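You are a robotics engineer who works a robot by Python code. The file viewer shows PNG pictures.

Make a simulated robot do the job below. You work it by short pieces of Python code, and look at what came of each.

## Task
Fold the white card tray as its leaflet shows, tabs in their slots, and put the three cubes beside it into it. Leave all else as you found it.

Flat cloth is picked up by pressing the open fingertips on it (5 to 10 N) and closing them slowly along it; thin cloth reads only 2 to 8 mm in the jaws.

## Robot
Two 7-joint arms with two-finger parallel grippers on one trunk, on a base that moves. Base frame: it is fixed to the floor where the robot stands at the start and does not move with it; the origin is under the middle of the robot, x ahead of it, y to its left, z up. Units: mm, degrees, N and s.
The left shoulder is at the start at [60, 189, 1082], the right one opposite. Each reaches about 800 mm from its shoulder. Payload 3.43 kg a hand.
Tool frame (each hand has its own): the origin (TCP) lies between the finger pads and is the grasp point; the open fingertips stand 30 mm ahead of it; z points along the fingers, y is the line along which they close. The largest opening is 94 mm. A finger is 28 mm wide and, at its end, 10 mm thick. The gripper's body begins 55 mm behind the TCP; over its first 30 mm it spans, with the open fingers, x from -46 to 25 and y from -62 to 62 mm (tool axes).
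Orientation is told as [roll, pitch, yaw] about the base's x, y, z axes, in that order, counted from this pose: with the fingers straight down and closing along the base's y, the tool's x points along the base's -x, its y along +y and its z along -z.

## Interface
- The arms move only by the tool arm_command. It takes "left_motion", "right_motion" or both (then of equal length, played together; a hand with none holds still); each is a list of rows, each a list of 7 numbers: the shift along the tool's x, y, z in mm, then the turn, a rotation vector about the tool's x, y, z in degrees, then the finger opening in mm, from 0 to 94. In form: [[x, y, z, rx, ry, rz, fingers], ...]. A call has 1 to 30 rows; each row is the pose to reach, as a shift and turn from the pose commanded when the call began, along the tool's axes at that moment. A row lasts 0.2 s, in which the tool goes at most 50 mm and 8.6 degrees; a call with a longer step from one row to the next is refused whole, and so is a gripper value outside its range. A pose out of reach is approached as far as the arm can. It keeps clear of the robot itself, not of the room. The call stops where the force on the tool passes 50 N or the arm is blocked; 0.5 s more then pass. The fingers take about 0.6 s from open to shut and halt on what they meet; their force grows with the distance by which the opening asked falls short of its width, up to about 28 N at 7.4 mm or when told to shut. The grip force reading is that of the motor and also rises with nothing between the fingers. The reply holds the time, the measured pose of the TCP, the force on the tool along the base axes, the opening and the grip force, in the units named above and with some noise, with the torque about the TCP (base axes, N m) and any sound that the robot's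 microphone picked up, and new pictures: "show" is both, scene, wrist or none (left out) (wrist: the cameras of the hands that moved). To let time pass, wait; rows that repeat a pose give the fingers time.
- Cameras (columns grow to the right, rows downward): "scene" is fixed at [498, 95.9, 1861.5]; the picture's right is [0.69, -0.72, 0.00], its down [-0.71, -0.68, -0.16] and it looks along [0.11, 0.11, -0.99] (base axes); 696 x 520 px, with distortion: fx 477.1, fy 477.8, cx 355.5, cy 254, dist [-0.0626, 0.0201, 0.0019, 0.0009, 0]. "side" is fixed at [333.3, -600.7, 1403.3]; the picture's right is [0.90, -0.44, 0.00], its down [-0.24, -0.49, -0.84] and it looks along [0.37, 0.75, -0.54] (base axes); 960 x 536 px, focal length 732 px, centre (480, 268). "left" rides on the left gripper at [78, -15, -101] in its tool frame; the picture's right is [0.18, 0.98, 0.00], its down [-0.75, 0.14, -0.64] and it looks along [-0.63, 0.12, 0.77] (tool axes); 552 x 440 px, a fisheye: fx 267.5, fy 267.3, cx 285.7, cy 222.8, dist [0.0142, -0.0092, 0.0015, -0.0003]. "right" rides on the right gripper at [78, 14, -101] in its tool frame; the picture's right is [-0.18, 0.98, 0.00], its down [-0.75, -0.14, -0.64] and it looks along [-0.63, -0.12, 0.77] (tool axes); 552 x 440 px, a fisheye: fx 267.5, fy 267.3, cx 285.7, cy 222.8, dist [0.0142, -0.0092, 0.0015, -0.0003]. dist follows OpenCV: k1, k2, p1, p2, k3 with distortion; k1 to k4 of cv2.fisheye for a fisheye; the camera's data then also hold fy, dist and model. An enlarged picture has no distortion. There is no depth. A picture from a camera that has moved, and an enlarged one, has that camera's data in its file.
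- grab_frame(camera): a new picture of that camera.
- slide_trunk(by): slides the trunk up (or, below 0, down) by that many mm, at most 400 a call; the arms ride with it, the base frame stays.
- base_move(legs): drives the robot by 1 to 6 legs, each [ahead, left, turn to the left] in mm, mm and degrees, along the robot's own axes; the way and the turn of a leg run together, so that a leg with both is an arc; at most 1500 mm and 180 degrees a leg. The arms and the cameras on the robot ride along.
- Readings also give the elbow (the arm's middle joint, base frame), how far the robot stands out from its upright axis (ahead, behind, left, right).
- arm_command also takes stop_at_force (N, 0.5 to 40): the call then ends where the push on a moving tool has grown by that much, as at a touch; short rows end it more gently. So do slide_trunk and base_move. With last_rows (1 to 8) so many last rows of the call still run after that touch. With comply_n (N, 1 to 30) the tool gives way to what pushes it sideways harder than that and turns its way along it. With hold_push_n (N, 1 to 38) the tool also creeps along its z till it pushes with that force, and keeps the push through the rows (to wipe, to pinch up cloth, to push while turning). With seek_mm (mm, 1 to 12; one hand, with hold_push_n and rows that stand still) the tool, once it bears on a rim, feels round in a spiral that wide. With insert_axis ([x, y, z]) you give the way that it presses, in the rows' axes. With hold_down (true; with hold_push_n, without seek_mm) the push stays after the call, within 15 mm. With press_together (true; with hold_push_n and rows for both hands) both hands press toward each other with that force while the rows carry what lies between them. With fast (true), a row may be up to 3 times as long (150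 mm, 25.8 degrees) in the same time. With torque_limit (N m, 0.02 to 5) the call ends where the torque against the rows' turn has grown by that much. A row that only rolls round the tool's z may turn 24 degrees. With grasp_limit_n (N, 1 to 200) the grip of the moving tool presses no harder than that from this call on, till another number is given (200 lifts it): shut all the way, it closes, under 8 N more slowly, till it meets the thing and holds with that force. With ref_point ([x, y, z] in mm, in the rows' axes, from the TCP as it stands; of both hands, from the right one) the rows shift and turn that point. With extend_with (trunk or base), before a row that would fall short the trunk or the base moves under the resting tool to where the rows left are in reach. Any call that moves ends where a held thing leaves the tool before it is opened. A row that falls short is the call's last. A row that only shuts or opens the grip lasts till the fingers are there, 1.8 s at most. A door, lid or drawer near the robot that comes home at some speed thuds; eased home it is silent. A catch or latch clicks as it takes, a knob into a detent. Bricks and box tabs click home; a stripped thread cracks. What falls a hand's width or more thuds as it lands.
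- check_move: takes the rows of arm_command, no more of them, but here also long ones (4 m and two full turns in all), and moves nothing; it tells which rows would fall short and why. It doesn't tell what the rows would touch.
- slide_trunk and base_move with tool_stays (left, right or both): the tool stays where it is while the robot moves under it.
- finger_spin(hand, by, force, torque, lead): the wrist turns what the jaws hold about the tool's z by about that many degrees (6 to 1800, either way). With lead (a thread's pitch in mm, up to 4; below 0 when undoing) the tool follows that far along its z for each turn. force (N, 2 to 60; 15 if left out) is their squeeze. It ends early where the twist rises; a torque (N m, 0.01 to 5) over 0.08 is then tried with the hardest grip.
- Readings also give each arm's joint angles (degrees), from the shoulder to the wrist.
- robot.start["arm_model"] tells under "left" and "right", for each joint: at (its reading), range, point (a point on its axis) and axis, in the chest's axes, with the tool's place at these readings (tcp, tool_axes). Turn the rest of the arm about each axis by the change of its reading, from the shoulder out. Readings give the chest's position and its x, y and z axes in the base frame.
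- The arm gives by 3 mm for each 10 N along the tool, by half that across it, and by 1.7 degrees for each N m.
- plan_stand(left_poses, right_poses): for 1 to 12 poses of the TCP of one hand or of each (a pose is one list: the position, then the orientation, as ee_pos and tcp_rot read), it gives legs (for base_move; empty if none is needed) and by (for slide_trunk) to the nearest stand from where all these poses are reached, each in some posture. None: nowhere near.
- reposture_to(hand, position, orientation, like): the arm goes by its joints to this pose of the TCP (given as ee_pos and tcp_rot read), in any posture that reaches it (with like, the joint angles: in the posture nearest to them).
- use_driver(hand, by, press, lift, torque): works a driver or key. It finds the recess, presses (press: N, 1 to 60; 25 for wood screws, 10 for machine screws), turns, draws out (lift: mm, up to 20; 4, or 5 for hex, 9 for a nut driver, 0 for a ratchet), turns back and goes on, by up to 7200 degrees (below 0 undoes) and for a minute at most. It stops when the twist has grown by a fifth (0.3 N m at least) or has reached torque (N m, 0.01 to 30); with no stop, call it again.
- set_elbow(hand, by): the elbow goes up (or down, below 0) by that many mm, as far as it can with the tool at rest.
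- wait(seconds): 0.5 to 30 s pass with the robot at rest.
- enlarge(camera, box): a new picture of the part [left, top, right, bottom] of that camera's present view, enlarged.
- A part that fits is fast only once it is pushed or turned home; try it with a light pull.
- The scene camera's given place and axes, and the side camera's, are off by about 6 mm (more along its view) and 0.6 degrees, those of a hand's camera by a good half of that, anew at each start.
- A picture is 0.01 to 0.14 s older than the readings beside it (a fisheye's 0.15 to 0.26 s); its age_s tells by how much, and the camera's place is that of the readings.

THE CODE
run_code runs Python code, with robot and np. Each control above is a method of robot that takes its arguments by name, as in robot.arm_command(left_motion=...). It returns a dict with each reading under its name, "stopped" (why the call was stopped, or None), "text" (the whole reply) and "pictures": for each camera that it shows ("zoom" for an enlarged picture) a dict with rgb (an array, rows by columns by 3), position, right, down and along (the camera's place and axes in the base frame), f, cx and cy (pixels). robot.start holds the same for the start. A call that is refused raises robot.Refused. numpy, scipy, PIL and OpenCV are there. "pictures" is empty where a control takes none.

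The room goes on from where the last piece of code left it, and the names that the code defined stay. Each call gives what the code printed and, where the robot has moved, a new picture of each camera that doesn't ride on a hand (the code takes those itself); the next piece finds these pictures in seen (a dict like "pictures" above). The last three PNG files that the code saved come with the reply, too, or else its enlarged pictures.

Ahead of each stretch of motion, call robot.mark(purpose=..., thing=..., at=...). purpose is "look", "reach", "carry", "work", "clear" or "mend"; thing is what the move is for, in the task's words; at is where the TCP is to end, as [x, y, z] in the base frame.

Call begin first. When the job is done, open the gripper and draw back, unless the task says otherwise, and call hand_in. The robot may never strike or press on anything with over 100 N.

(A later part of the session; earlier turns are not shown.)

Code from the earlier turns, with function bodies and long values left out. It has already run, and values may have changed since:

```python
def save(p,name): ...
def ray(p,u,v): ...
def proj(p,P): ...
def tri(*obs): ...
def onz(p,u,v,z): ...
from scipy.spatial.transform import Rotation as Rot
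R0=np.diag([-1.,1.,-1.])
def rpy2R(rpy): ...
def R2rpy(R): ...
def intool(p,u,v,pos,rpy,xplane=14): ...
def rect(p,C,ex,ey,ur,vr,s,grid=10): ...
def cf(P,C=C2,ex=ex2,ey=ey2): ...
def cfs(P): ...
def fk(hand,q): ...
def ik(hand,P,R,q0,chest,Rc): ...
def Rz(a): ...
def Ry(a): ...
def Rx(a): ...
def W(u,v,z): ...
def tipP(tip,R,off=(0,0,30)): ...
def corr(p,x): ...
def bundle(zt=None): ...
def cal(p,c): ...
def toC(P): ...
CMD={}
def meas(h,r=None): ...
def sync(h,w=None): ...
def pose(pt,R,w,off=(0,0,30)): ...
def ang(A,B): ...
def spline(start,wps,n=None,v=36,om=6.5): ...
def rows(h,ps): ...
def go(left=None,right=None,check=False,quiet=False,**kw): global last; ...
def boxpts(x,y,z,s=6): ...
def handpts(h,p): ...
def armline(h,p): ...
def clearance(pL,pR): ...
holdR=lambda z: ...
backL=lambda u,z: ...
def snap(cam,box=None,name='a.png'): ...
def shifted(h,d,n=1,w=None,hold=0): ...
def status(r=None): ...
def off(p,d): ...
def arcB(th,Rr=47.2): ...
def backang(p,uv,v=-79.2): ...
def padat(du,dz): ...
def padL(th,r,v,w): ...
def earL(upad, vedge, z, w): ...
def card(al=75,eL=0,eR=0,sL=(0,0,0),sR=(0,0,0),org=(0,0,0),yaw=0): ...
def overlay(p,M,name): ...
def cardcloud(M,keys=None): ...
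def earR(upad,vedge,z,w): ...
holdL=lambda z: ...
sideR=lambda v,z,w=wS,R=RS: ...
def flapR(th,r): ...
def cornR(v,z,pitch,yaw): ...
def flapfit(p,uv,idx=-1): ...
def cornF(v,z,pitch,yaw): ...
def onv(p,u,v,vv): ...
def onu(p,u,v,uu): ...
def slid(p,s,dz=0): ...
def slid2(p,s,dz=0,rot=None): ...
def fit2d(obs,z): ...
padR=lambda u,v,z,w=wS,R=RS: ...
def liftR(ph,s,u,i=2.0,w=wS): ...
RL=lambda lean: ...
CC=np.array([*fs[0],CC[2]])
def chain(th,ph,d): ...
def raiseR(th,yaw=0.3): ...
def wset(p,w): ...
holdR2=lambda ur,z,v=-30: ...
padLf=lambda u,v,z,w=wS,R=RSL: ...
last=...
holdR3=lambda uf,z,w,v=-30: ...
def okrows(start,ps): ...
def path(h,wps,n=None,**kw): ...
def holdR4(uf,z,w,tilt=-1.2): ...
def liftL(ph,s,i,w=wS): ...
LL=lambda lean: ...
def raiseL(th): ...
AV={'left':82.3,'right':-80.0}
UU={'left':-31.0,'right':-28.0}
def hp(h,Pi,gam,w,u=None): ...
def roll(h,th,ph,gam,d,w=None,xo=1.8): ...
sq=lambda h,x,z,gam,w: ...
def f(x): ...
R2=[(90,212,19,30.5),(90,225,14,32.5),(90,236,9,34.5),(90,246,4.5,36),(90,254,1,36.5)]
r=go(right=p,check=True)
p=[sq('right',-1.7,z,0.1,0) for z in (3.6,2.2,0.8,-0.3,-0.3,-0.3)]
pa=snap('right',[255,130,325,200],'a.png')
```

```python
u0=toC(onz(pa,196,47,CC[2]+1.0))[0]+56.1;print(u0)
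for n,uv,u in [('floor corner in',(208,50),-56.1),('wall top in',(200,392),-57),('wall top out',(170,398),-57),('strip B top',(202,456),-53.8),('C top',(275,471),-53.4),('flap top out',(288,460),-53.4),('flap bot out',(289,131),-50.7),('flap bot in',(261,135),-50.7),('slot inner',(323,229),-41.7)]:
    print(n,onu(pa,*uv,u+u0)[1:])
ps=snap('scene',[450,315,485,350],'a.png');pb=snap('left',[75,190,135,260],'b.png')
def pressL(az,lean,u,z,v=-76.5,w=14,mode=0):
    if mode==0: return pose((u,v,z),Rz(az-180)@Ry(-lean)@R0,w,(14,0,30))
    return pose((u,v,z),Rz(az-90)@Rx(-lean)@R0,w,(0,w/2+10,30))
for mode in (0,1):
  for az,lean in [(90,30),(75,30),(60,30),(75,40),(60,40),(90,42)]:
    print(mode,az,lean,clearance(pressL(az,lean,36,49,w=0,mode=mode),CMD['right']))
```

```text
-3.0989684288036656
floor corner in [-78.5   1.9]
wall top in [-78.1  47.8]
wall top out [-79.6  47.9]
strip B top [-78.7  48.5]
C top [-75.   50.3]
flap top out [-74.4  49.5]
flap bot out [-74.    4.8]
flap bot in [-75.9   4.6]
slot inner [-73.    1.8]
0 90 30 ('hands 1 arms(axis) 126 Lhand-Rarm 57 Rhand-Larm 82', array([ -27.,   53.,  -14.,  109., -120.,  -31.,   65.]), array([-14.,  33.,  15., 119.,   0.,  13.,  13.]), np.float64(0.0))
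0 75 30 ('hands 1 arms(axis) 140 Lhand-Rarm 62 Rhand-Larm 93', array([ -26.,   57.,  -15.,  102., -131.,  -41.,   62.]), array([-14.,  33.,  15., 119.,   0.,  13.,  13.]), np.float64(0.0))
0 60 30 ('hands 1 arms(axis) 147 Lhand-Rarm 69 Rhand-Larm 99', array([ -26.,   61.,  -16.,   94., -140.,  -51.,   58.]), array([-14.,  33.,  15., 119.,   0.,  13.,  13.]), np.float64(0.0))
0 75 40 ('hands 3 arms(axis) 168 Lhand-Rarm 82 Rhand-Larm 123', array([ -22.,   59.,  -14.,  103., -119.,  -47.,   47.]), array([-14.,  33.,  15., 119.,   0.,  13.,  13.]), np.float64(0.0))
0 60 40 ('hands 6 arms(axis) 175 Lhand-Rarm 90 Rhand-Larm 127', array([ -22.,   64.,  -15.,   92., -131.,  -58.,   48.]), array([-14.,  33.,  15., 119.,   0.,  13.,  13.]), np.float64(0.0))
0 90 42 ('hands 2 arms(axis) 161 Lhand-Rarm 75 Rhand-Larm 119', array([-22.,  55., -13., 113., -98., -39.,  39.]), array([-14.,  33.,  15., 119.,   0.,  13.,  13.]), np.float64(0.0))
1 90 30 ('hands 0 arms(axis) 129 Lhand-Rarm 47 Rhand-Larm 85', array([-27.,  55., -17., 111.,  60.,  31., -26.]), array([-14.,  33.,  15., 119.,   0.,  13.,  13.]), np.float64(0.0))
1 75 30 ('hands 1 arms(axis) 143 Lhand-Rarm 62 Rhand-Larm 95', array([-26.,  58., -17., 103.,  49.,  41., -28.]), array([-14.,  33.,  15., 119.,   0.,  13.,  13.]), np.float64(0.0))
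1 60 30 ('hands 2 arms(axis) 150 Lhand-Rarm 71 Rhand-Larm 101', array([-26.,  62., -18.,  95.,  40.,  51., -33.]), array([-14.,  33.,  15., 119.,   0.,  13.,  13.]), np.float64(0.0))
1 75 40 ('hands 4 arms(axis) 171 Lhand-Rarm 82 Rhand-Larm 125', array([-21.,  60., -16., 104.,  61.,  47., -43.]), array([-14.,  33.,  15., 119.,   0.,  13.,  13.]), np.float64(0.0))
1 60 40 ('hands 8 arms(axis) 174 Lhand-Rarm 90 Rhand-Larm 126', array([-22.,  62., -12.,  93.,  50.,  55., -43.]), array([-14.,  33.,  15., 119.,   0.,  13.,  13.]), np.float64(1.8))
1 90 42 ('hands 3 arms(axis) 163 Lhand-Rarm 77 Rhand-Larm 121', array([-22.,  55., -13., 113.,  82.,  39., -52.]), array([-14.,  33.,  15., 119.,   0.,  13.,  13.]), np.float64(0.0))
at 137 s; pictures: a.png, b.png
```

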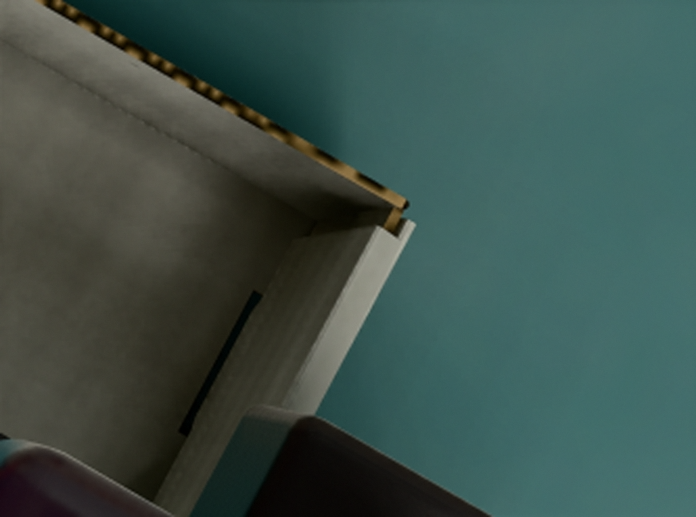

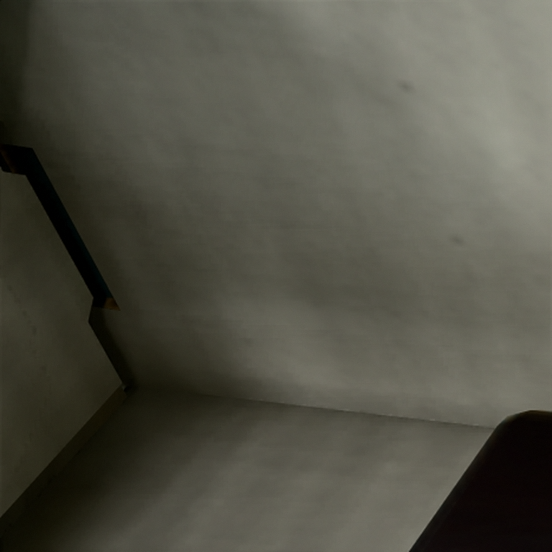

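```python
Rnow=CMD['right']
def pitchR(a,du=-4,zc=41.5):
    k=a/25
    return pose((UU['right']+du*k,AV['right']+1.7,38.5+(zc-38.5)*k),Ry(-a)@Rx(0.1)@R0,0,(0,0,-5))
for a in (20,25):
    q=pitchR(a);print(a,toC(q[0]+q[1]@[14,0,30]),toC(q[0]+q[1]@[-14,0,30]),toC(q[0]+q[1]@[14,0,5]),toC(q[0]+q[1]@[-14,0,5]))
    go(right=[pitchR(a/2),q],check=True)
    for mode,az,lean,u in [(1,90,25,34),(1,90,32,34),(1,80,30,34),(1,70,30,34),(0,90,28,36)]:
        print('  ',mode,az,lean,u,clearance(pressL(az,lean,u,49,w=0,mode=mode),q))
```

```text
20 [-34.6 -75.4   3.2] [ -8.3 -75.4  12.8] [-43.2 -75.5  26.7] [-16.8 -75.5  36.3]
2 rows: every row is in reach
   1 90 25 34 ('hands 1 arms(axis) 146 Lhand-Rarm 39 Rhand-Larm 125', array([-29.,  55., -17., 109.,  48.,  30., -13.]), array([-18.,  28.,  20., 132.,  18., -19.,  -0.]), np.float64(0.0))
   1 90 32 34 ('hands 2 arms(axis) 165 Lhand-Rarm 55 Rhand-Larm 136', array([-26.,  55., -17., 112.,  65.,  32., -31.]), array([-18.,  28.,  20., 132.,  18., -19.,  -0.]), np.float64(0.0))
   1 80 30 34 ('hands 2 arms(axis) 166 Lhand-Rarm 68 Rhand-Larm 146', array([-26.,  57., -17., 106.,  53.,  37., -28.]), array([-18.,  28.,  20., 132.,  18., -19.,  -0.]), np.float64(0.0))
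   1 70 30 34 ('hands 17 arms(axis) 169 Lhand-Rarm 86 Rhand-Larm 154', array([-26.,  59., -17., 101.,  46.,  44., -30.]), array([-18.,  28.,  20., 132.,  18., -19.,  -0.]), np.float64(0.0))
   0 90 28 36 ('hands 3 arms(axis) 153 Lhand-Rarm 103 Rhand-Larm 130', array([ -28.,   53.,  -14.,  108., -125.,  -30.,   70.]), array([-18.,  28.,  20., 132.,  18., -19.,  -0.]), np.float64(0.0))
25 [-32.1 -75.4   3.9] [ -6.7 -75.4  15.7] [-42.7 -75.5  26.5] [-17.3 -75.5  38.4]
2 rows: every row is in reach
   1 90 25 34 ('hands 1 arms(axis) 147 Lhand-Rarm 49 Rhand-Larm 139', array([-29.,  55., -17., 109.,  48.,  30., -13.]), array([-19.,  26.,  24., 132.,  17., -27.,   2.]), np.float64(0.0))
   1 90 32 34 ('hands 2 arms(axis) 166 Lhand-Rarm 62 Rhand-Larm 148', array([-26.,  55., -17., 112.,  65.,  32., -31.]), array([-19.,  26.,  24., 132.,  17., -27.,   2.]), np.float64(0.0))
   1 80 30 34 ('hands 3 arms(axis) 166 Lhand-Rarm 75 Rhand-Larm 158', array([-26.,  57., -17., 106.,  53.,  37., -28.]), array([-19.,  26.,  24., 132.,  17., -27.,   2.]), np.float64(0.0))
   1 70 30 34 ('hands 21 arms(axis) 169 Lhand-Rarm 92 Rhand-Larm 167', array([-26.,  59., -17., 101.,  46.,  44., -30.]), array([-19.,  26.,  24., 132.,  17., -27.,   2.]), np.float64(0.0))
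   0 90 28 36 ('hands 10 arms(axis) 153 Lhand-Rarm 116 Rhand-Larm 143', array([ -28.,   53.,  -14.,  108., -125.,  -30.,   70.]), array([-19.,  26.,  24., 132.,  17., -27.,   2.]), np.float64(0.0))
at 137 s; pictures: scene, side
```

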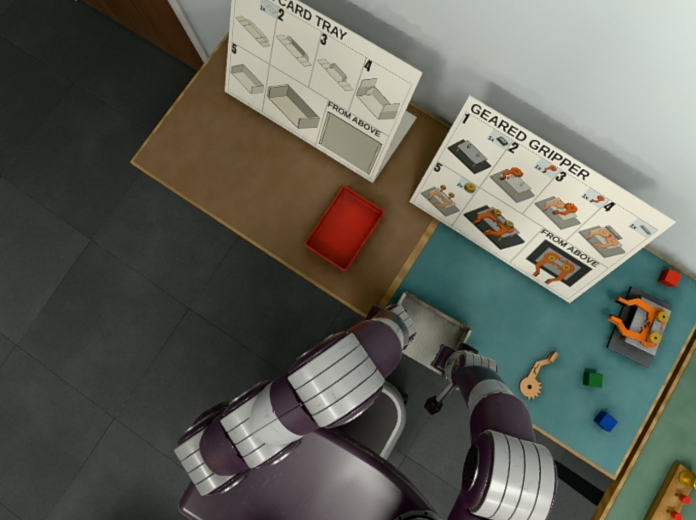

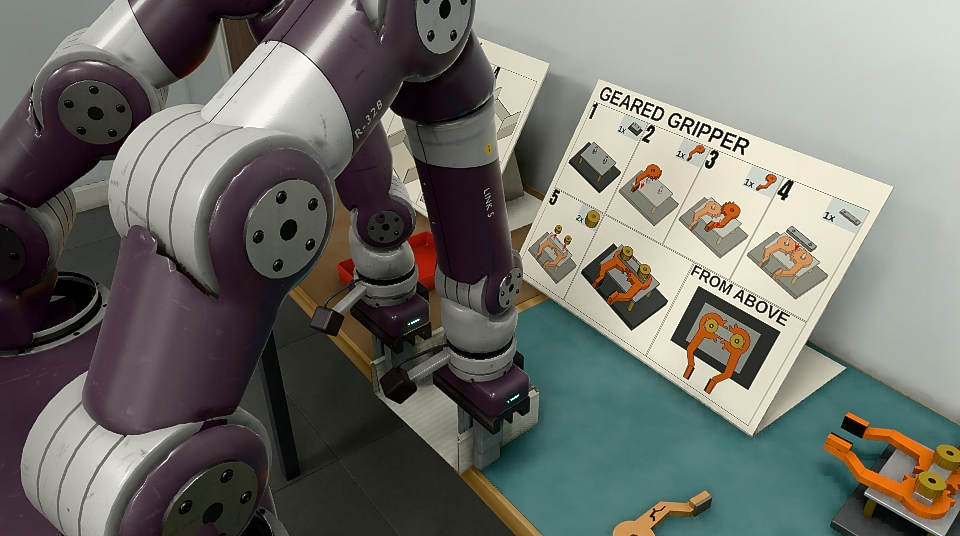

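```python
def pressG(az,lean,yaw,u,z,v=-76.5,w=0):
    ax=np.array([-np.sin(np.radians(az)),np.cos(np.radians(az)),0])
    return pose((u,v,z),Rot.from_rotvec(ax*np.radians(lean)).as_matrix()@Rz(yaw)@R0,w)
for a in (0,22):
  q=pitchR(a) if a else Rnow;print('pitch',a)
  for az,lean,yaw in [(80,28,-40),(70,28,-40),(70,30,-30),(60,30,-30),(80,30,-60),(80,30,-100),(60,36,-30),(70,40,-110)]:
    print('  ',az,lean,yaw,clearance(pressG(az,lean,yaw,34,52),q))
```

```text
pitch 0
   80 28 -40 ('hands 1 arms(axis) 139 Lhand-Rarm 70 Rhand-Larm 93', array([-26.,  57., -18., 107.,  49.,  36., -55.]), array([-14.,  33.,  15., 119.,   0.,  13.,  13.]), np.float64(0.0))
   70 28 -40 ('hands 1 arms(axis) 147 Lhand-Rarm 73 Rhand-Larm 98', array([-26.,  59., -18., 101.,  43.,  43., -48.]), array([-14.,  33.,  15., 119.,   0.,  13.,  13.]), np.float64(0.0))
   70 30 -30 ('hands 2 arms(axis) 152 Lhand-Rarm 73 Rhand-Larm 105', array([-25.,  60., -17., 101.,  46.,  44., -41.]), array([-14.,  33.,  15., 119.,   0.,  13.,  13.]), np.float64(0.0))
   60 30 -30 ('hands 4 arms(axis) 156 Lhand-Rarm 77 Rhand-Larm 108', array([-25.,  62., -18.,  95.,  40.,  51., -34.]), array([-14.,  33.,  15., 119.,   0.,  13.,  13.]), np.float64(0.0))
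   80 30 -60 ('hands 1 arms(axis) 144 Lhand-Rarm 69 Rhand-Larm 99', array([-25.,  58., -19., 108.,  53.,  37., -79.]), array([-14.,  33.,  15., 119.,   0.,  13.,  13.]), np.float64(0.0))
   80 30 -100 ('hands 1 arms(axis) 144 Lhand-Rarm 68 Rhand-Larm 99', array([ -25.,   55.,  -14.,  106., -127.,  -37.,   61.]), array([-14.,  33.,  15., 119.,   0.,  13.,  13.]), np.float64(0.0))
   60 36 -30 ('hands 9 arms(axis) 172 Lhand-Rarm 89 Rhand-Larm 124', array([-22.,  64., -17.,  94.,  45.,  55., -40.]), array([-14.,  33.,  15., 119.,   0.,  13.,  13.]), np.float64(0.0))
   70 40 -110 ('hands 7 arms(axis) 179 Lhand-Rarm 94 Rhand-Larm 133', array([ -20.,   61.,  -14.,  100., -123.,  -50.,   46.]), array([-14.,  33.,  15., 119.,   0.,  13.,  13.]), np.float64(0.0))
pitch 22
   80 28 -40 ('hands 14 arms(axis) 167 Lhand-Rarm 120 Rhand-Larm 153', array([-26.,  57., -18., 107.,  49.,  36., -55.]), array([-18.,  27.,  22., 132.,  17., -22.,   1.]), np.float64(0.0))
   70 28 -40 ('hands 22 arms(axis) 170 Lhand-Rarm 127 Rhand-Larm 163', array([-26.,  59., -18., 101.,  43.,  43., -48.]), array([-18.,  27.,  22., 132.,  17., -22.,   1.]), np.float64(0.0))
   70 30 -30 ('hands 29 arms(axis) 175 Lhand-Rarm 115 Rhand-Larm 167', array([-25.,  60., -17., 101.,  46.,  44., -41.]), array([-18.,  27.,  22., 132.,  17., -22.,   1.]), np.float64(0.0))
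   60 30 -30 ('hands 37 arms(axis) 175 Lhand-Rarm 114 Rhand-Larm 172', array([-25.,  62., -18.,  95.,  40.,  51., -34.]), array([-18.,  27.,  22., 132.,  17., -22.,   1.]), np.float64(0.0))
   80 30 -60 ('hands 13 arms(axis) 173 Lhand-Rarm 128 Rhand-Larm 157', array([-25.,  58., -19., 108.,  53.,  37., -79.]), array([-18.,  27.,  22., 132.,  17., -22.,   1.]), np.float64(0.0))
   80 30 -100 ('hands 11 arms(axis) 173 Lhand-Rarm 124 Rhand-Larm 157', array([ -25.,   55.,  -14.,  106., -127.,  -37.,   61.]), array([-18.,  27.,  22., 132.,  17., -22.,   1.]), np.float64(0.0))
   60 36 -30 ('hands 40 arms(axis) 190 Lhand-Rarm 127 Rhand-Larm 184', array([-22.,  64., -17.,  94.,  45.,  55., -40.]), array([-18.,  27.,  22., 132.,  17., -22.,   1.]), np.float64(0.0))
   70 40 -110 ('hands 30 arms(axis) 200 Lhand-Rarm 150 Rhand-Larm 181', array([ -20.,   61.,  -14.,  100., -123.,  -50.,   46.]), array([-18.,  27.,  22., 132.,  17., -22.,   1.]), np.float64(0.0))
at 137 s; pictures: none, as the robot has not moved
```

```python
def pitchR2(a,z=38.6): return pose((UU['right']-6,AV['right']+1.7,z),Ry(-a)@Rx(0.1)@R0,0,(6,0,-6))
p=[pitchR2(0,37.5),pitchR2(0),pitchR2(3),pitchR2(8),pitchR2(13),pitchR2(18),pitchR2(21),pitchR2(22),pitchR2(22),pitchR2(22)]
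r=go(right=p,check=True)
if 'every row' in r['text']:
    robot.mark(purpose="work",thing="white card tray: hold the right flap over its slots",at=p[-1][0].tolist())
    go(right=p,grasp_limit_n=5)
    pa=snap('right',[245,110,345,210],'a.png')
    q=[wset(off(CMD['left'],(0,0,2)),18),wset(off(CMD['left'],(0,0,5)),26),wset(off(CMD['left'],(0,0,14)),26)]
    robot.mark(purpose="clear",thing="white card tray: left wall",at=q[-1][0].tolist())
    go(left=q,grasp_limit_n=200)
    pb=snap('left',[255,120,335,200],'b.png');pc=snap('left',[20,110,160,260],'c.png')
```

```text
10 rows: every row is in reach
left tip [-34.7  79.7   4.9] rpy [ 0.2 -0.1 -0. ] Fmean [-2.56, -0.47, 2.99] T [-0.03, -0.12, -0.02] w 10.6 10.0 meas-cmd [-3.8 -1.3  2.4]
right tip [-20.4 -76.4   7.3] rpy [ -0.  -21.3   0.3] Fmean [-6.76, -0.06, 8.03] T [0.08, 0.53, -0.07] w 10.0 9.8 meas-cmd [-2.9 -0.9  0. ]
stopped: None ['time_s: 138.9']
left tip [-32.8  80.5  17.9] rpy [ 0.2 -0.1 -0. ] F [-0.17, 0.15, -0.6] T [0.02, -0.0, -0.02] w 25.5 0.1 meas-cmd [-1.8 -0.5  1.4]
right tip [-19.8 -76.7   9.1] rpy [ -0.  -21.6   0.2] F [-5.29, -0.53, 8.0] T [-0.03, 0.32, 0.0] w 10.0 9.5 meas-cmd [-2.4 -1.2  1.7]
stopped: None ['time_s: 140.7']
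at 141 s; pictures: scene, side, a.png, b.png, c.png
```

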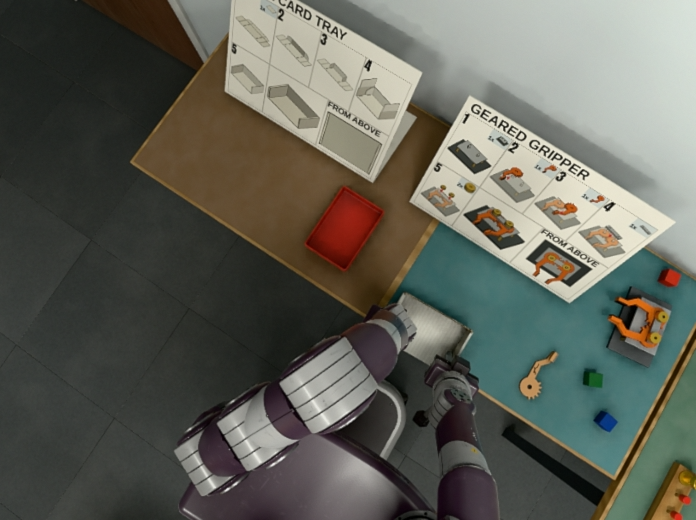

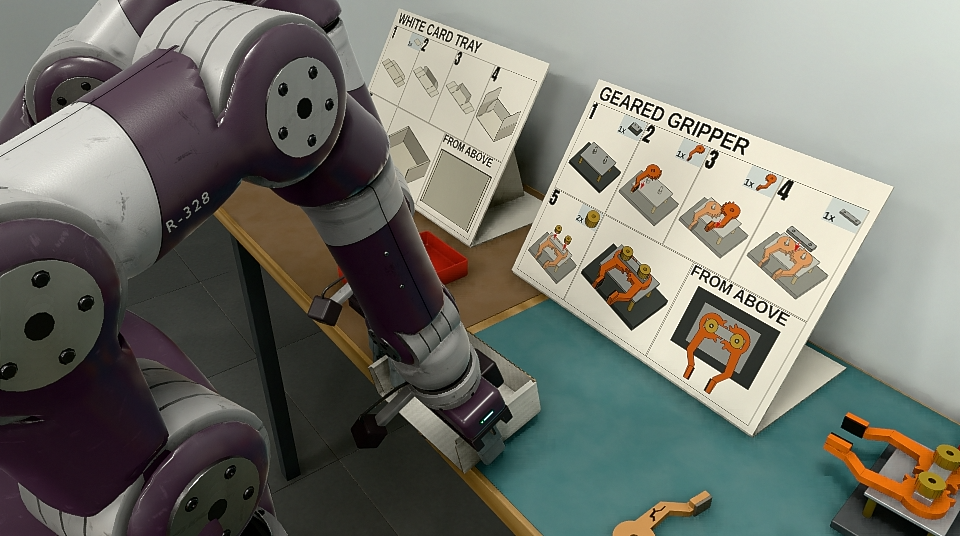

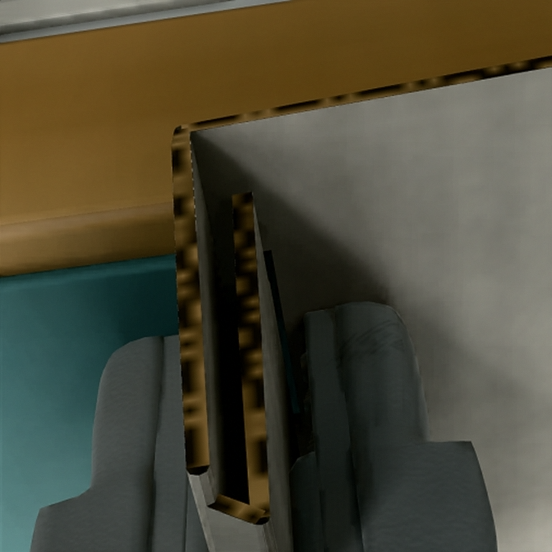

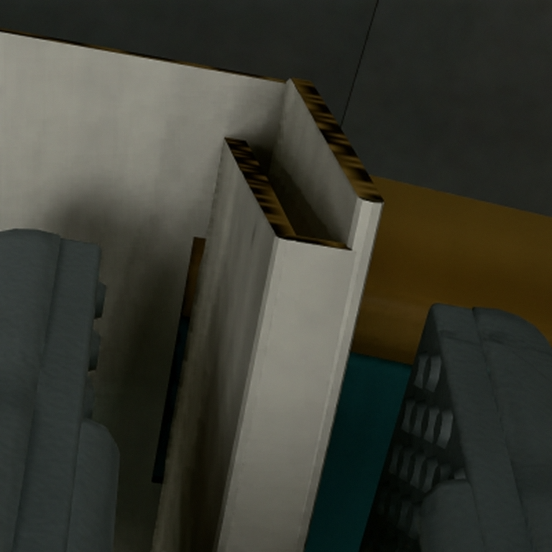

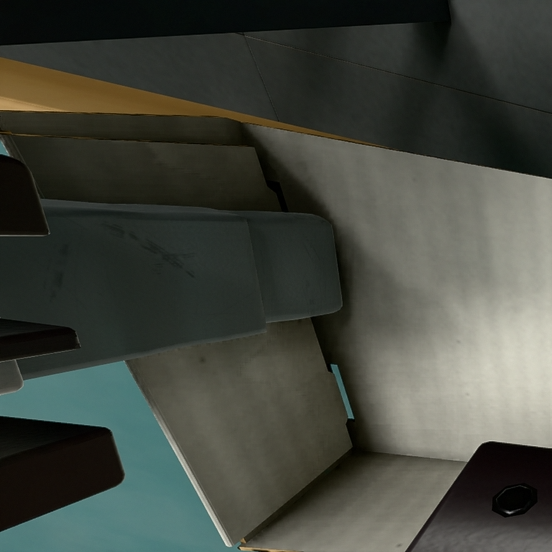

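```python
pc=snap('side',[440,350,580,490],'c.png')
def pressP(u,v,z): return pose((u,v,z),Rz(-22)@Rx(-26)@R0,0,(0,10,30))
c0=CMD['left']
q=path('left',[off(c0,(0,0,42)),pose((-8,20,86),Rz(-10)@Rx(-14)@R0,6),pressP(28,-66,80),pressP(27,-76,70)],v=24)
print([clearance(a,CMD['right'])[0][:24] for a in q[-7:]],clearance(pressP(27,-76,46),CMD['right']))
r=go(left=q+[pressP(27,-76,45)],check=True)
if 'every row' in r['text']:
    robot.mark(purpose="reach",thing="white card tray: top of the right wall",at=q[-1][0].tolist())
    go(left=q)
    pa=snap('left',None,'a.png');pb=snap('left',[200,110,340,250],'b.png');pc=snap('side',[440,330,600,490],'c.png')
```

```text
['hands 39 arms(axis) 204 ', 'hands 22 arms(axis) 206 ', 'hands 20 arms(axis) 209 ', 'hands 16 arms(axis) 211 ', 'hands 20 arms(axis) 209 ', 'hands 20 arms(axis) 202 ', 'hands 14 arms(axis) 196 '] ('hands 10 arms(axis) 189 Lhand-Rarm 79 Rhand-Larm 146', array([-28.,  59., -17., 101.,  41.,  42., -26.]), array([-18., -16.,  82.,  92., -78.,   7.,  94.]), np.float64(0.0))
12 rows: every row is in reach
left tip [ 21.  -85.   73.1] rpy [-25.4   0.5 -22.1] F [0.22, 0.46, 0.2] T [0.0, 0.0, 0.02] w 0.0 22.0 meas-cmd [-2.5 -1.1 -1.2]
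right tip [-20.9 -76.1   9. ] rpy [  0.4 -21.8   0.1] F [-4.71, 0.14, 7.8] T [0.0, 0.3, -0.05] w 10.0 9.7 meas-cmd [-3.7 -0.8  1.6]
stopped: None ['time_s: 143.6']
at 144 s; pictures: scene, side, a.png, b.png, c.png
```

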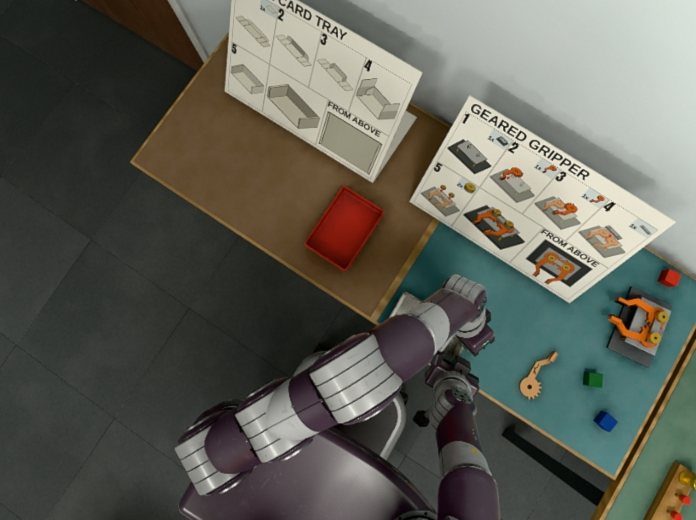

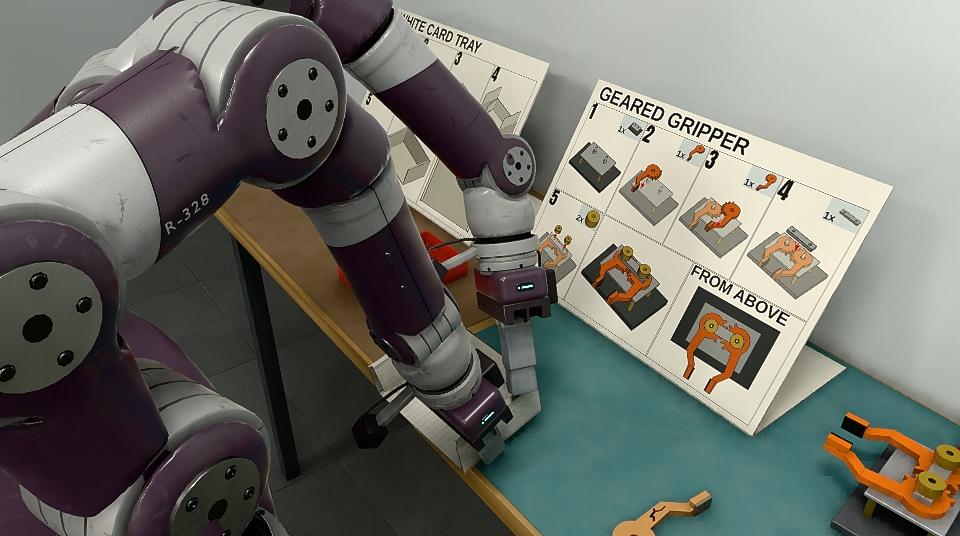

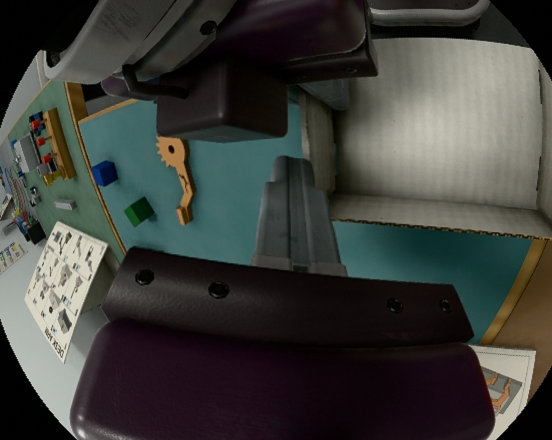

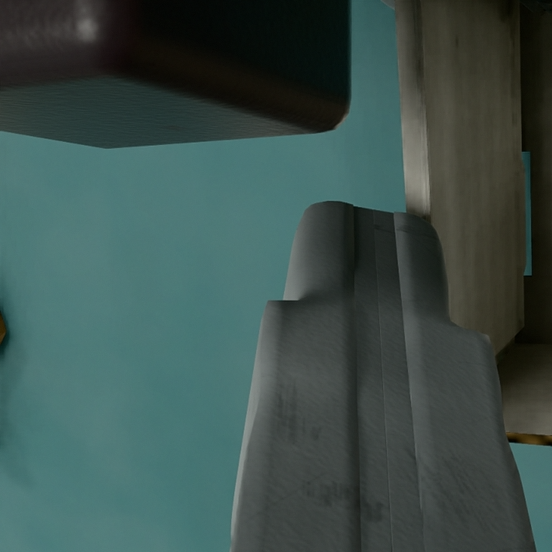

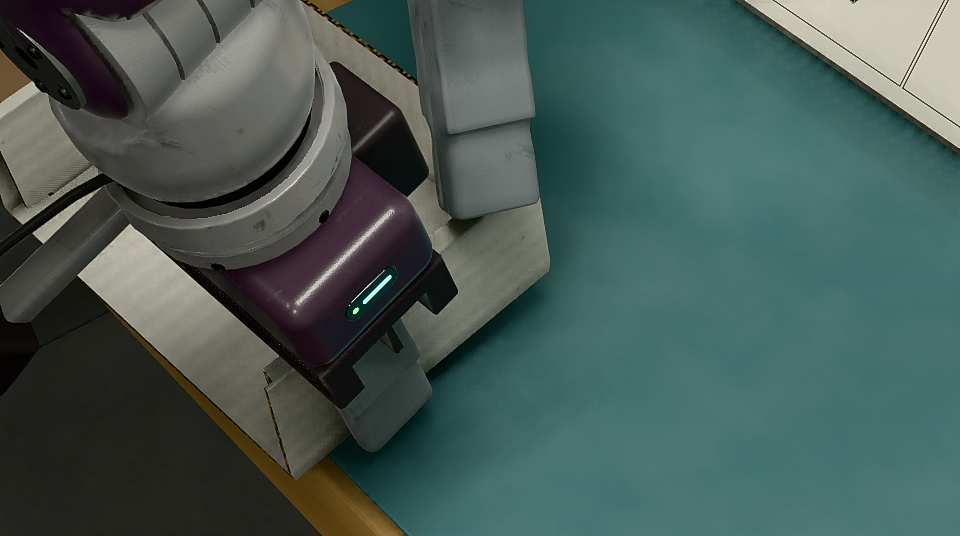

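```python
print(onv(pc,550,270,-82.5),onv(pc,296,479,-82.5))
rv=[toC(onz(pb,*uv,CC[2]+z)) for uv,z in [((420,0),54),((430,210),57)]];print(rv)
P,R=meas('left');print([toC(P+R@t) for t in ([14,10,30],[-14,10,30],[14,-10,30],[-14,-10,30])])
def pressP2(u,v,z,yaw): return pose((u,v,z),Rz(yaw)@Rx(-26)@R0,0,(0,10,30))
vt=rv[1][1]-0.6+1.1+4.5
p=[pressP2(28.5,(-76+vt)/2,66,-24),pressP2(30,vt,61,-26)]+[pressP2(30+min(3,(58-z)*0.45),vt,z,-26) for z in (57,53.5,50.5,48,46,44.5,43,43,43)]
print(vt,clearance(p[-1],CMD['right']))
r=go(left=p,check=True)
if 'every row' in r['text'] and -80<vt<-66:
    robot.mark(purpose="work",thing="white card tray: press the right tabs down into their slots",at=p[-1][0].tolist())
    go(left=p,stop_at_force=32)
    pa=snap('right',[245,110,345,210],'a.png');pb=snap('left',[230,100,370,240],'b.png');pc=snap('side',[440,330,600,490],'c.png')
```

```text
[ 57.  -82.5  19.2] [-54.1 -82.5  -1.6]
[array([-15.5, -77. ,  54. ]), array([ 14.5, -78.1,  57. ])]
[array([ 11.4, -71.4,  68.9]), array([ 37.3, -81.9,  68.7]), array([  4.6, -88.1,  77.5]), array([ 30.6, -98.7,  77.3])]
-73.07707615859819 ('hands 21 arms(axis) 196 Lhand-Rarm 92 Rhand-Larm 153', array([-27.,  59., -14.,  97.,  38.,  45., -28.]), array([-18., -17.,  82.,  92., -78.,   7.,  95.]), np.float64(0.0))
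11 rows: every row is in reach
left tip [ 30.4 -83.   53.9] rpy [-25.6  -0.2 -26. ] Fmean [2.29, -1.57, 16.63] T [-0.12, -0.03, -0.01] w 0.0 21.9 meas-cmd [ 1.1 -2.   6.6]
right tip [-17.3 -76.5   7.5] rpy [  0.2 -21.8   0.3] Fmean [0.69, 0.6, 3.5] T [-0.06, 0.12, 0.04] w 10.0 9.8 meas-cmd [-0.  -1.1  0.1]
stopped: None ['time_s: 145.9']
at 146 s; pictures: scene, side, a.png, b.png, c.png
```

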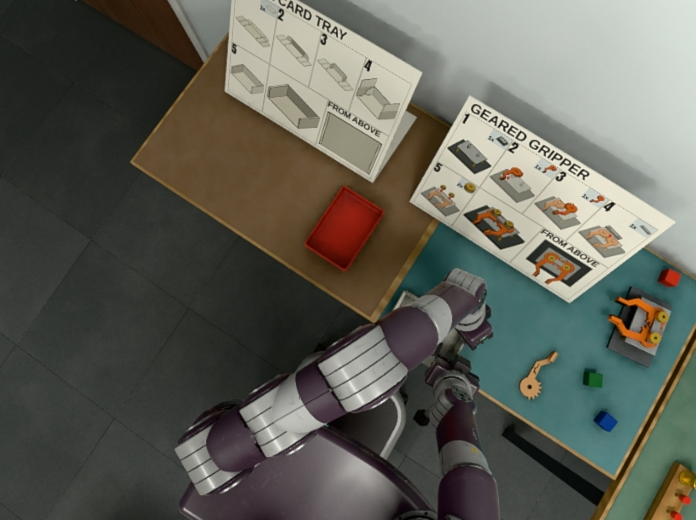

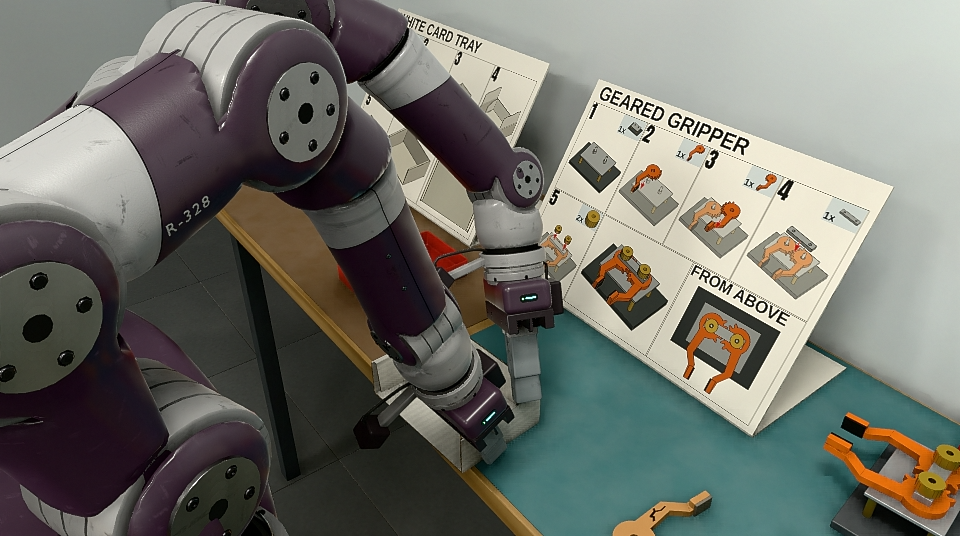

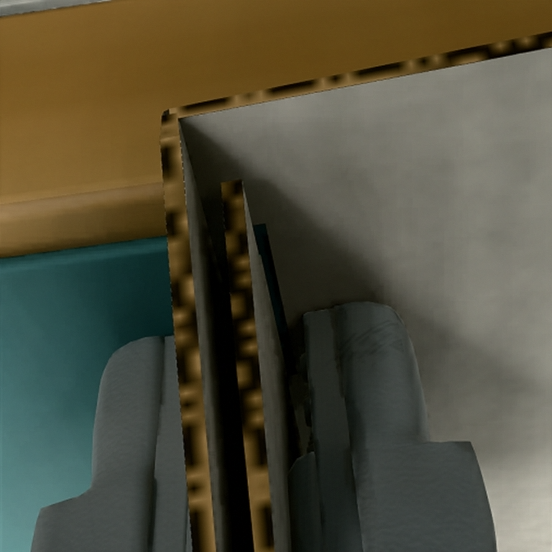

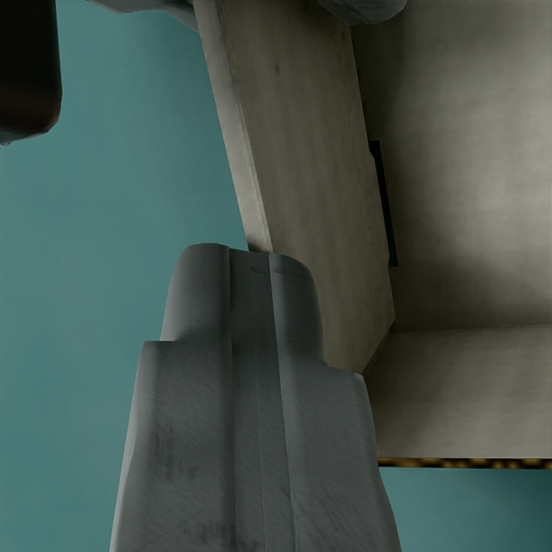

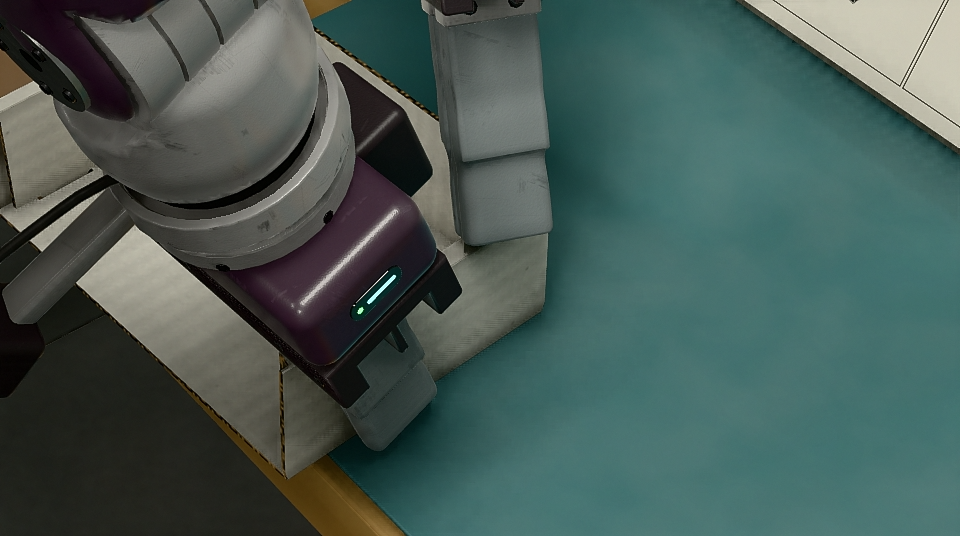

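```python
robot.mark(purpose="work",thing="white card tray: press the right tabs down into their slots",at=off(CMD['left'],(0,0,-4))[0].tolist())
go(right=[CMD['right']]*3,grasp_limit_n=2)
if 'click' not in last['text']:
    go(left=shifted('left',(0,0.3,-4),3,hold=2))
pa=snap('right',[245,110,345,210],'a.png');pb=snap('left',[270,100,370,200],'b.png');pc=snap('side',[440,400,560,490],'c.png')
```

```text
left tip [ 30.4 -83.   53.9] rpy [-25.6  -0.2 -25.9] Fmean [2.49, -1.74, 17.04] T [-0.1, -0.05, 0.01] w 0.0 22.0 meas-cmd [ 1.2 -1.9  6.6]
right tip [-17.1 -76.4   7.6] rpy [  0.2 -22.1   0.4] Fmean [0.83, 0.75, 2.84] T [-0.05, 0.16, 0.07] w 10.0 9.9 meas-cmd [-0.  -1.1  0.1]
stopped: None ['time_s: 146.6']
left tip [ 30.6 -83.   52.5] rpy [-25.9  -0.1 -26. ] Fmean [0.91, -2.36, 25.2] T [-0.15, 0.06, 0.02] w 0.0 21.9 meas-cmd [ 1.5 -2.2  9.1]
right tip [-17.2 -76.6   7.5] rpy [  0.1 -22.1   0.5] Fmean [2.91, 0.71, 1.76] T [-0.08, 0.07, 0.05] w 10.2 10.2 meas-cmd [-0.  -1.2  0. ]
stopped: None ['time_s: 147.7']
at 148 s; pictures: scene, side, a.png, b.png, c.png
```

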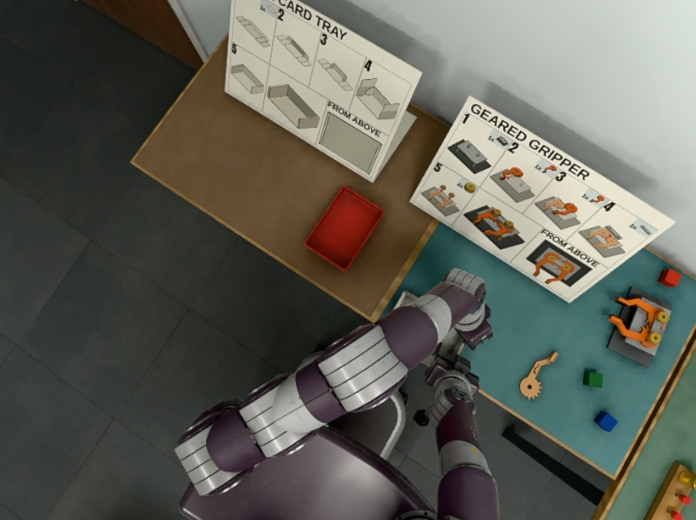

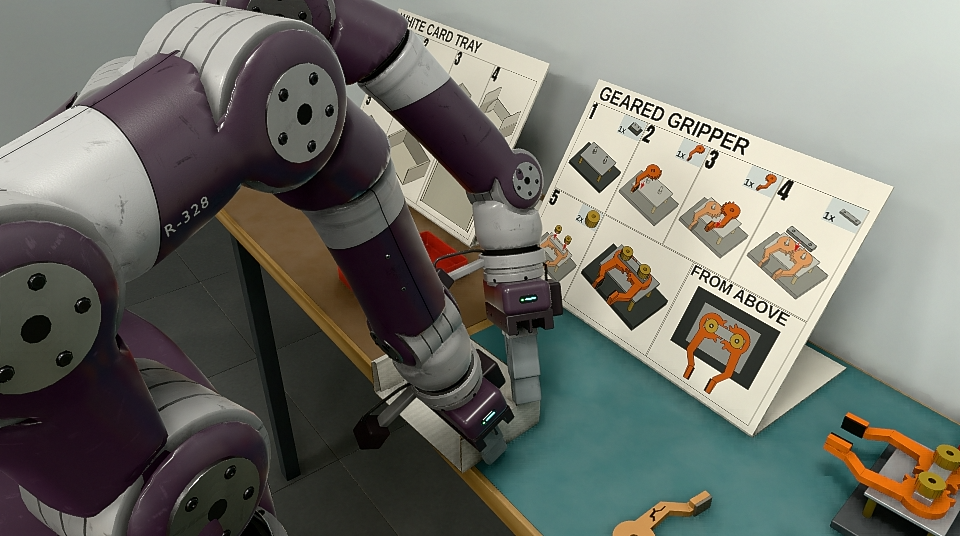

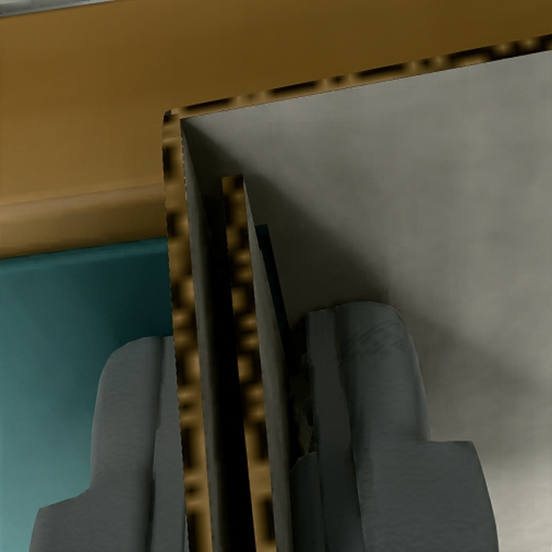

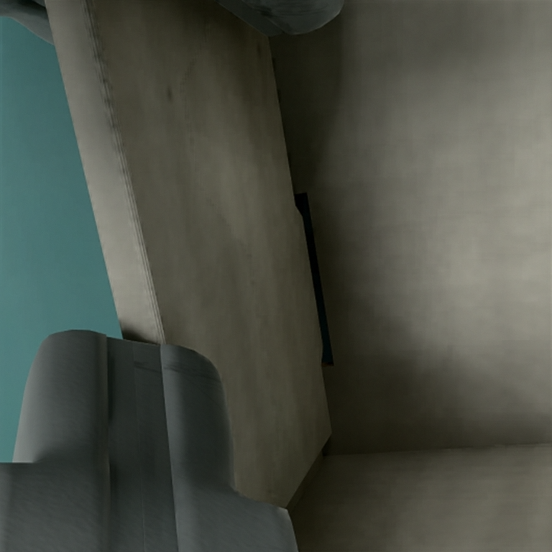

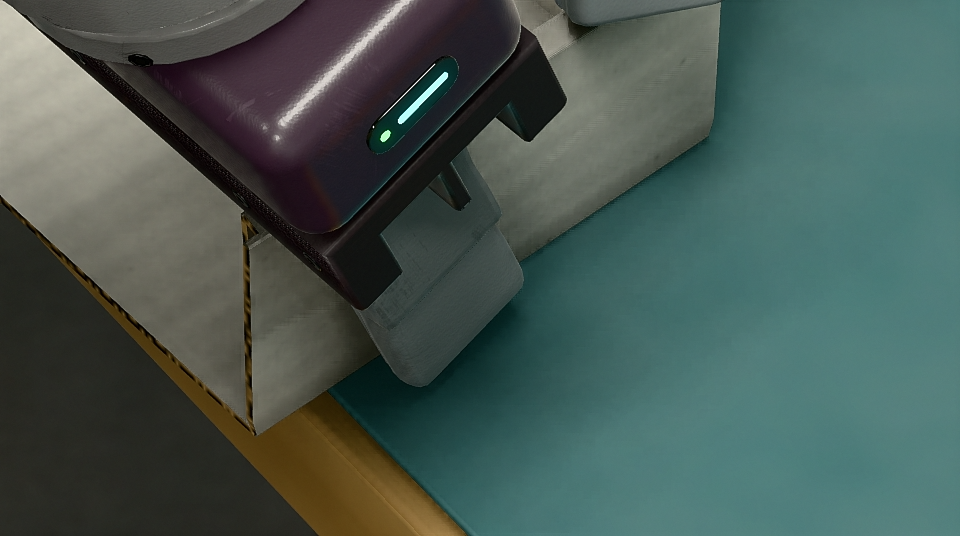

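```python
for h in ['left','right']:
    P,R,w=CMD[h]; print(h,'cmd tip',np.round(toC(P+R@np.array([0,0,30.])),1),w)
    m=meas(h); print(' meas tip',np.round(toC(m[0]+m[1]@np.array([0,0,30.])),1))
a=snap('side',[350,290,590,490],'s.png')
b=snap('right',None,'r.png')
c=snap('left',None,'l.png')
```

```text
left cmd tip [ 29.1 -80.9  43.4] 0
 meas tip [ 30.6 -83.   52.5]
right cmd tip [-17.2 -75.4   7.5] 0
 meas tip [-17.2 -76.6   7.5]
at 149 s; pictures: s.png, r.png, l.png
```

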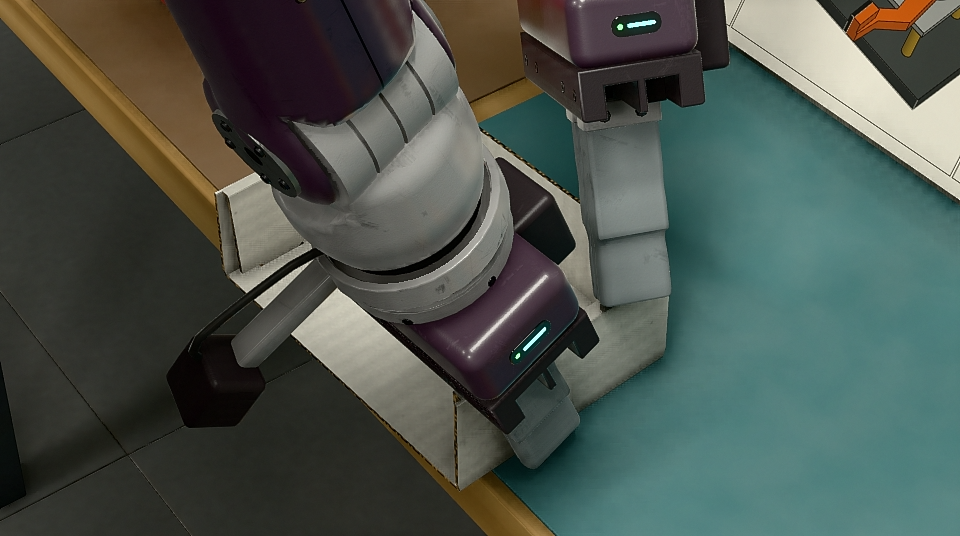

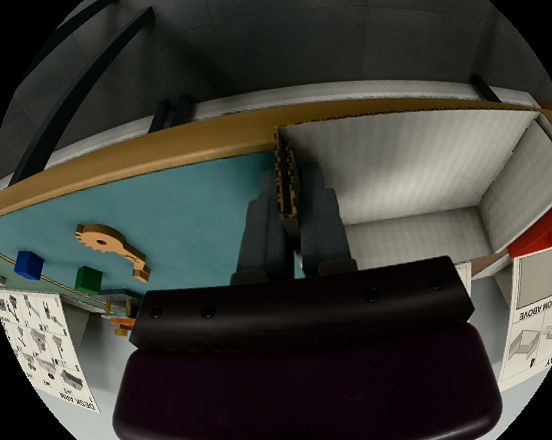

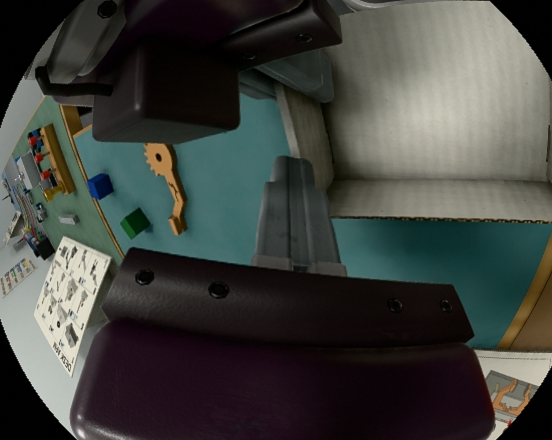

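```python
c=snap('left',[260,60,400,200],'l.png')
b=snap('right',[240,110,350,230],'r.png')
b2=snap('right',[450,90,552,260],'r2.png')
```

```text
at 149 s; pictures: l.png, r.png, r2.png
```

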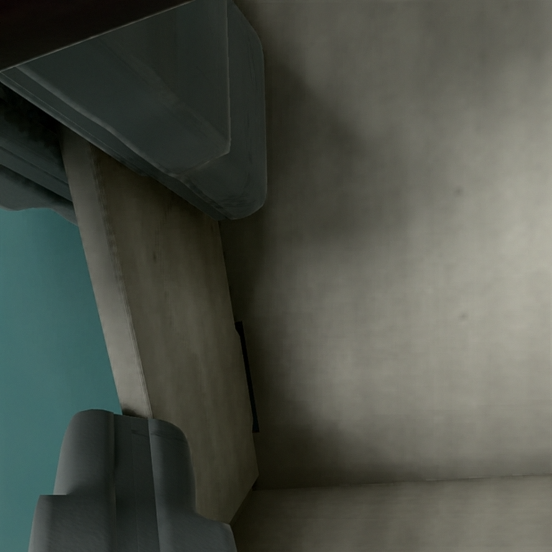

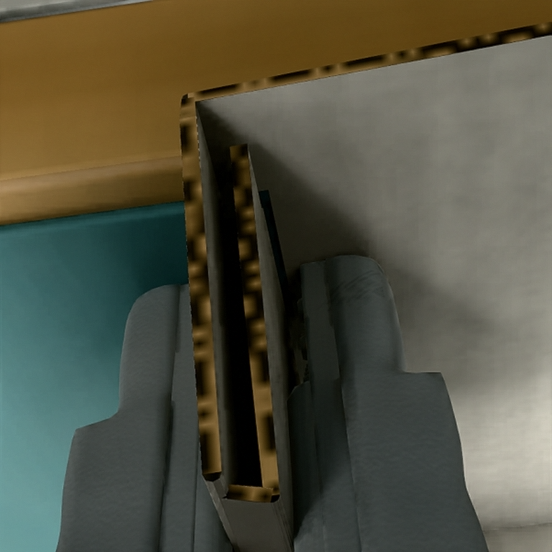

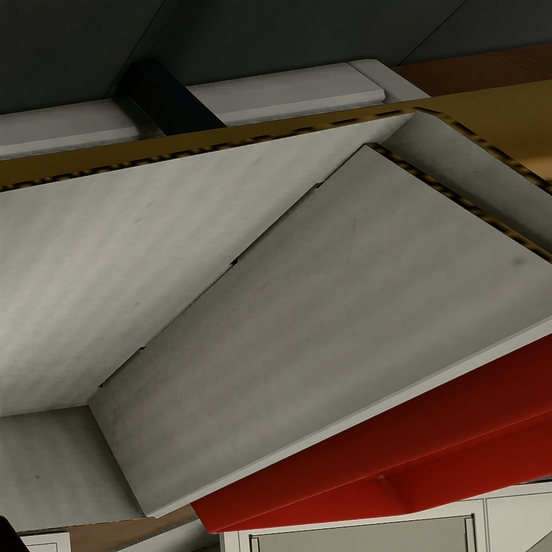

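```python
from PIL import Image
import cv2
def avg(cam,box,n=4,name='a.png',g=0.55,sc=2):
    ims=[]
    for i in range(n):
        p=robot.enlarge(camera=cam,box=box)['pictures']['zoom'];ims.append(p['rgb'].astype(float))
    m=np.mean(ims,0);m=(m/np.percentile(m,99.5)).clip(0,1)**g*255
    m=cv2.resize(m.astype(np.uint8),None,fx=sc,fy=sc,interpolation=cv2.INTER_CUBIC)
    Image.fromarray(m).save(name);return cal(p,cam)
pl=avg('left',[275,105,367,197],name='l.png')
pr=avg('right',[245,120,345,225],name='r.png')
```

```text
at 149 s; pictures: l.png, r.png
```

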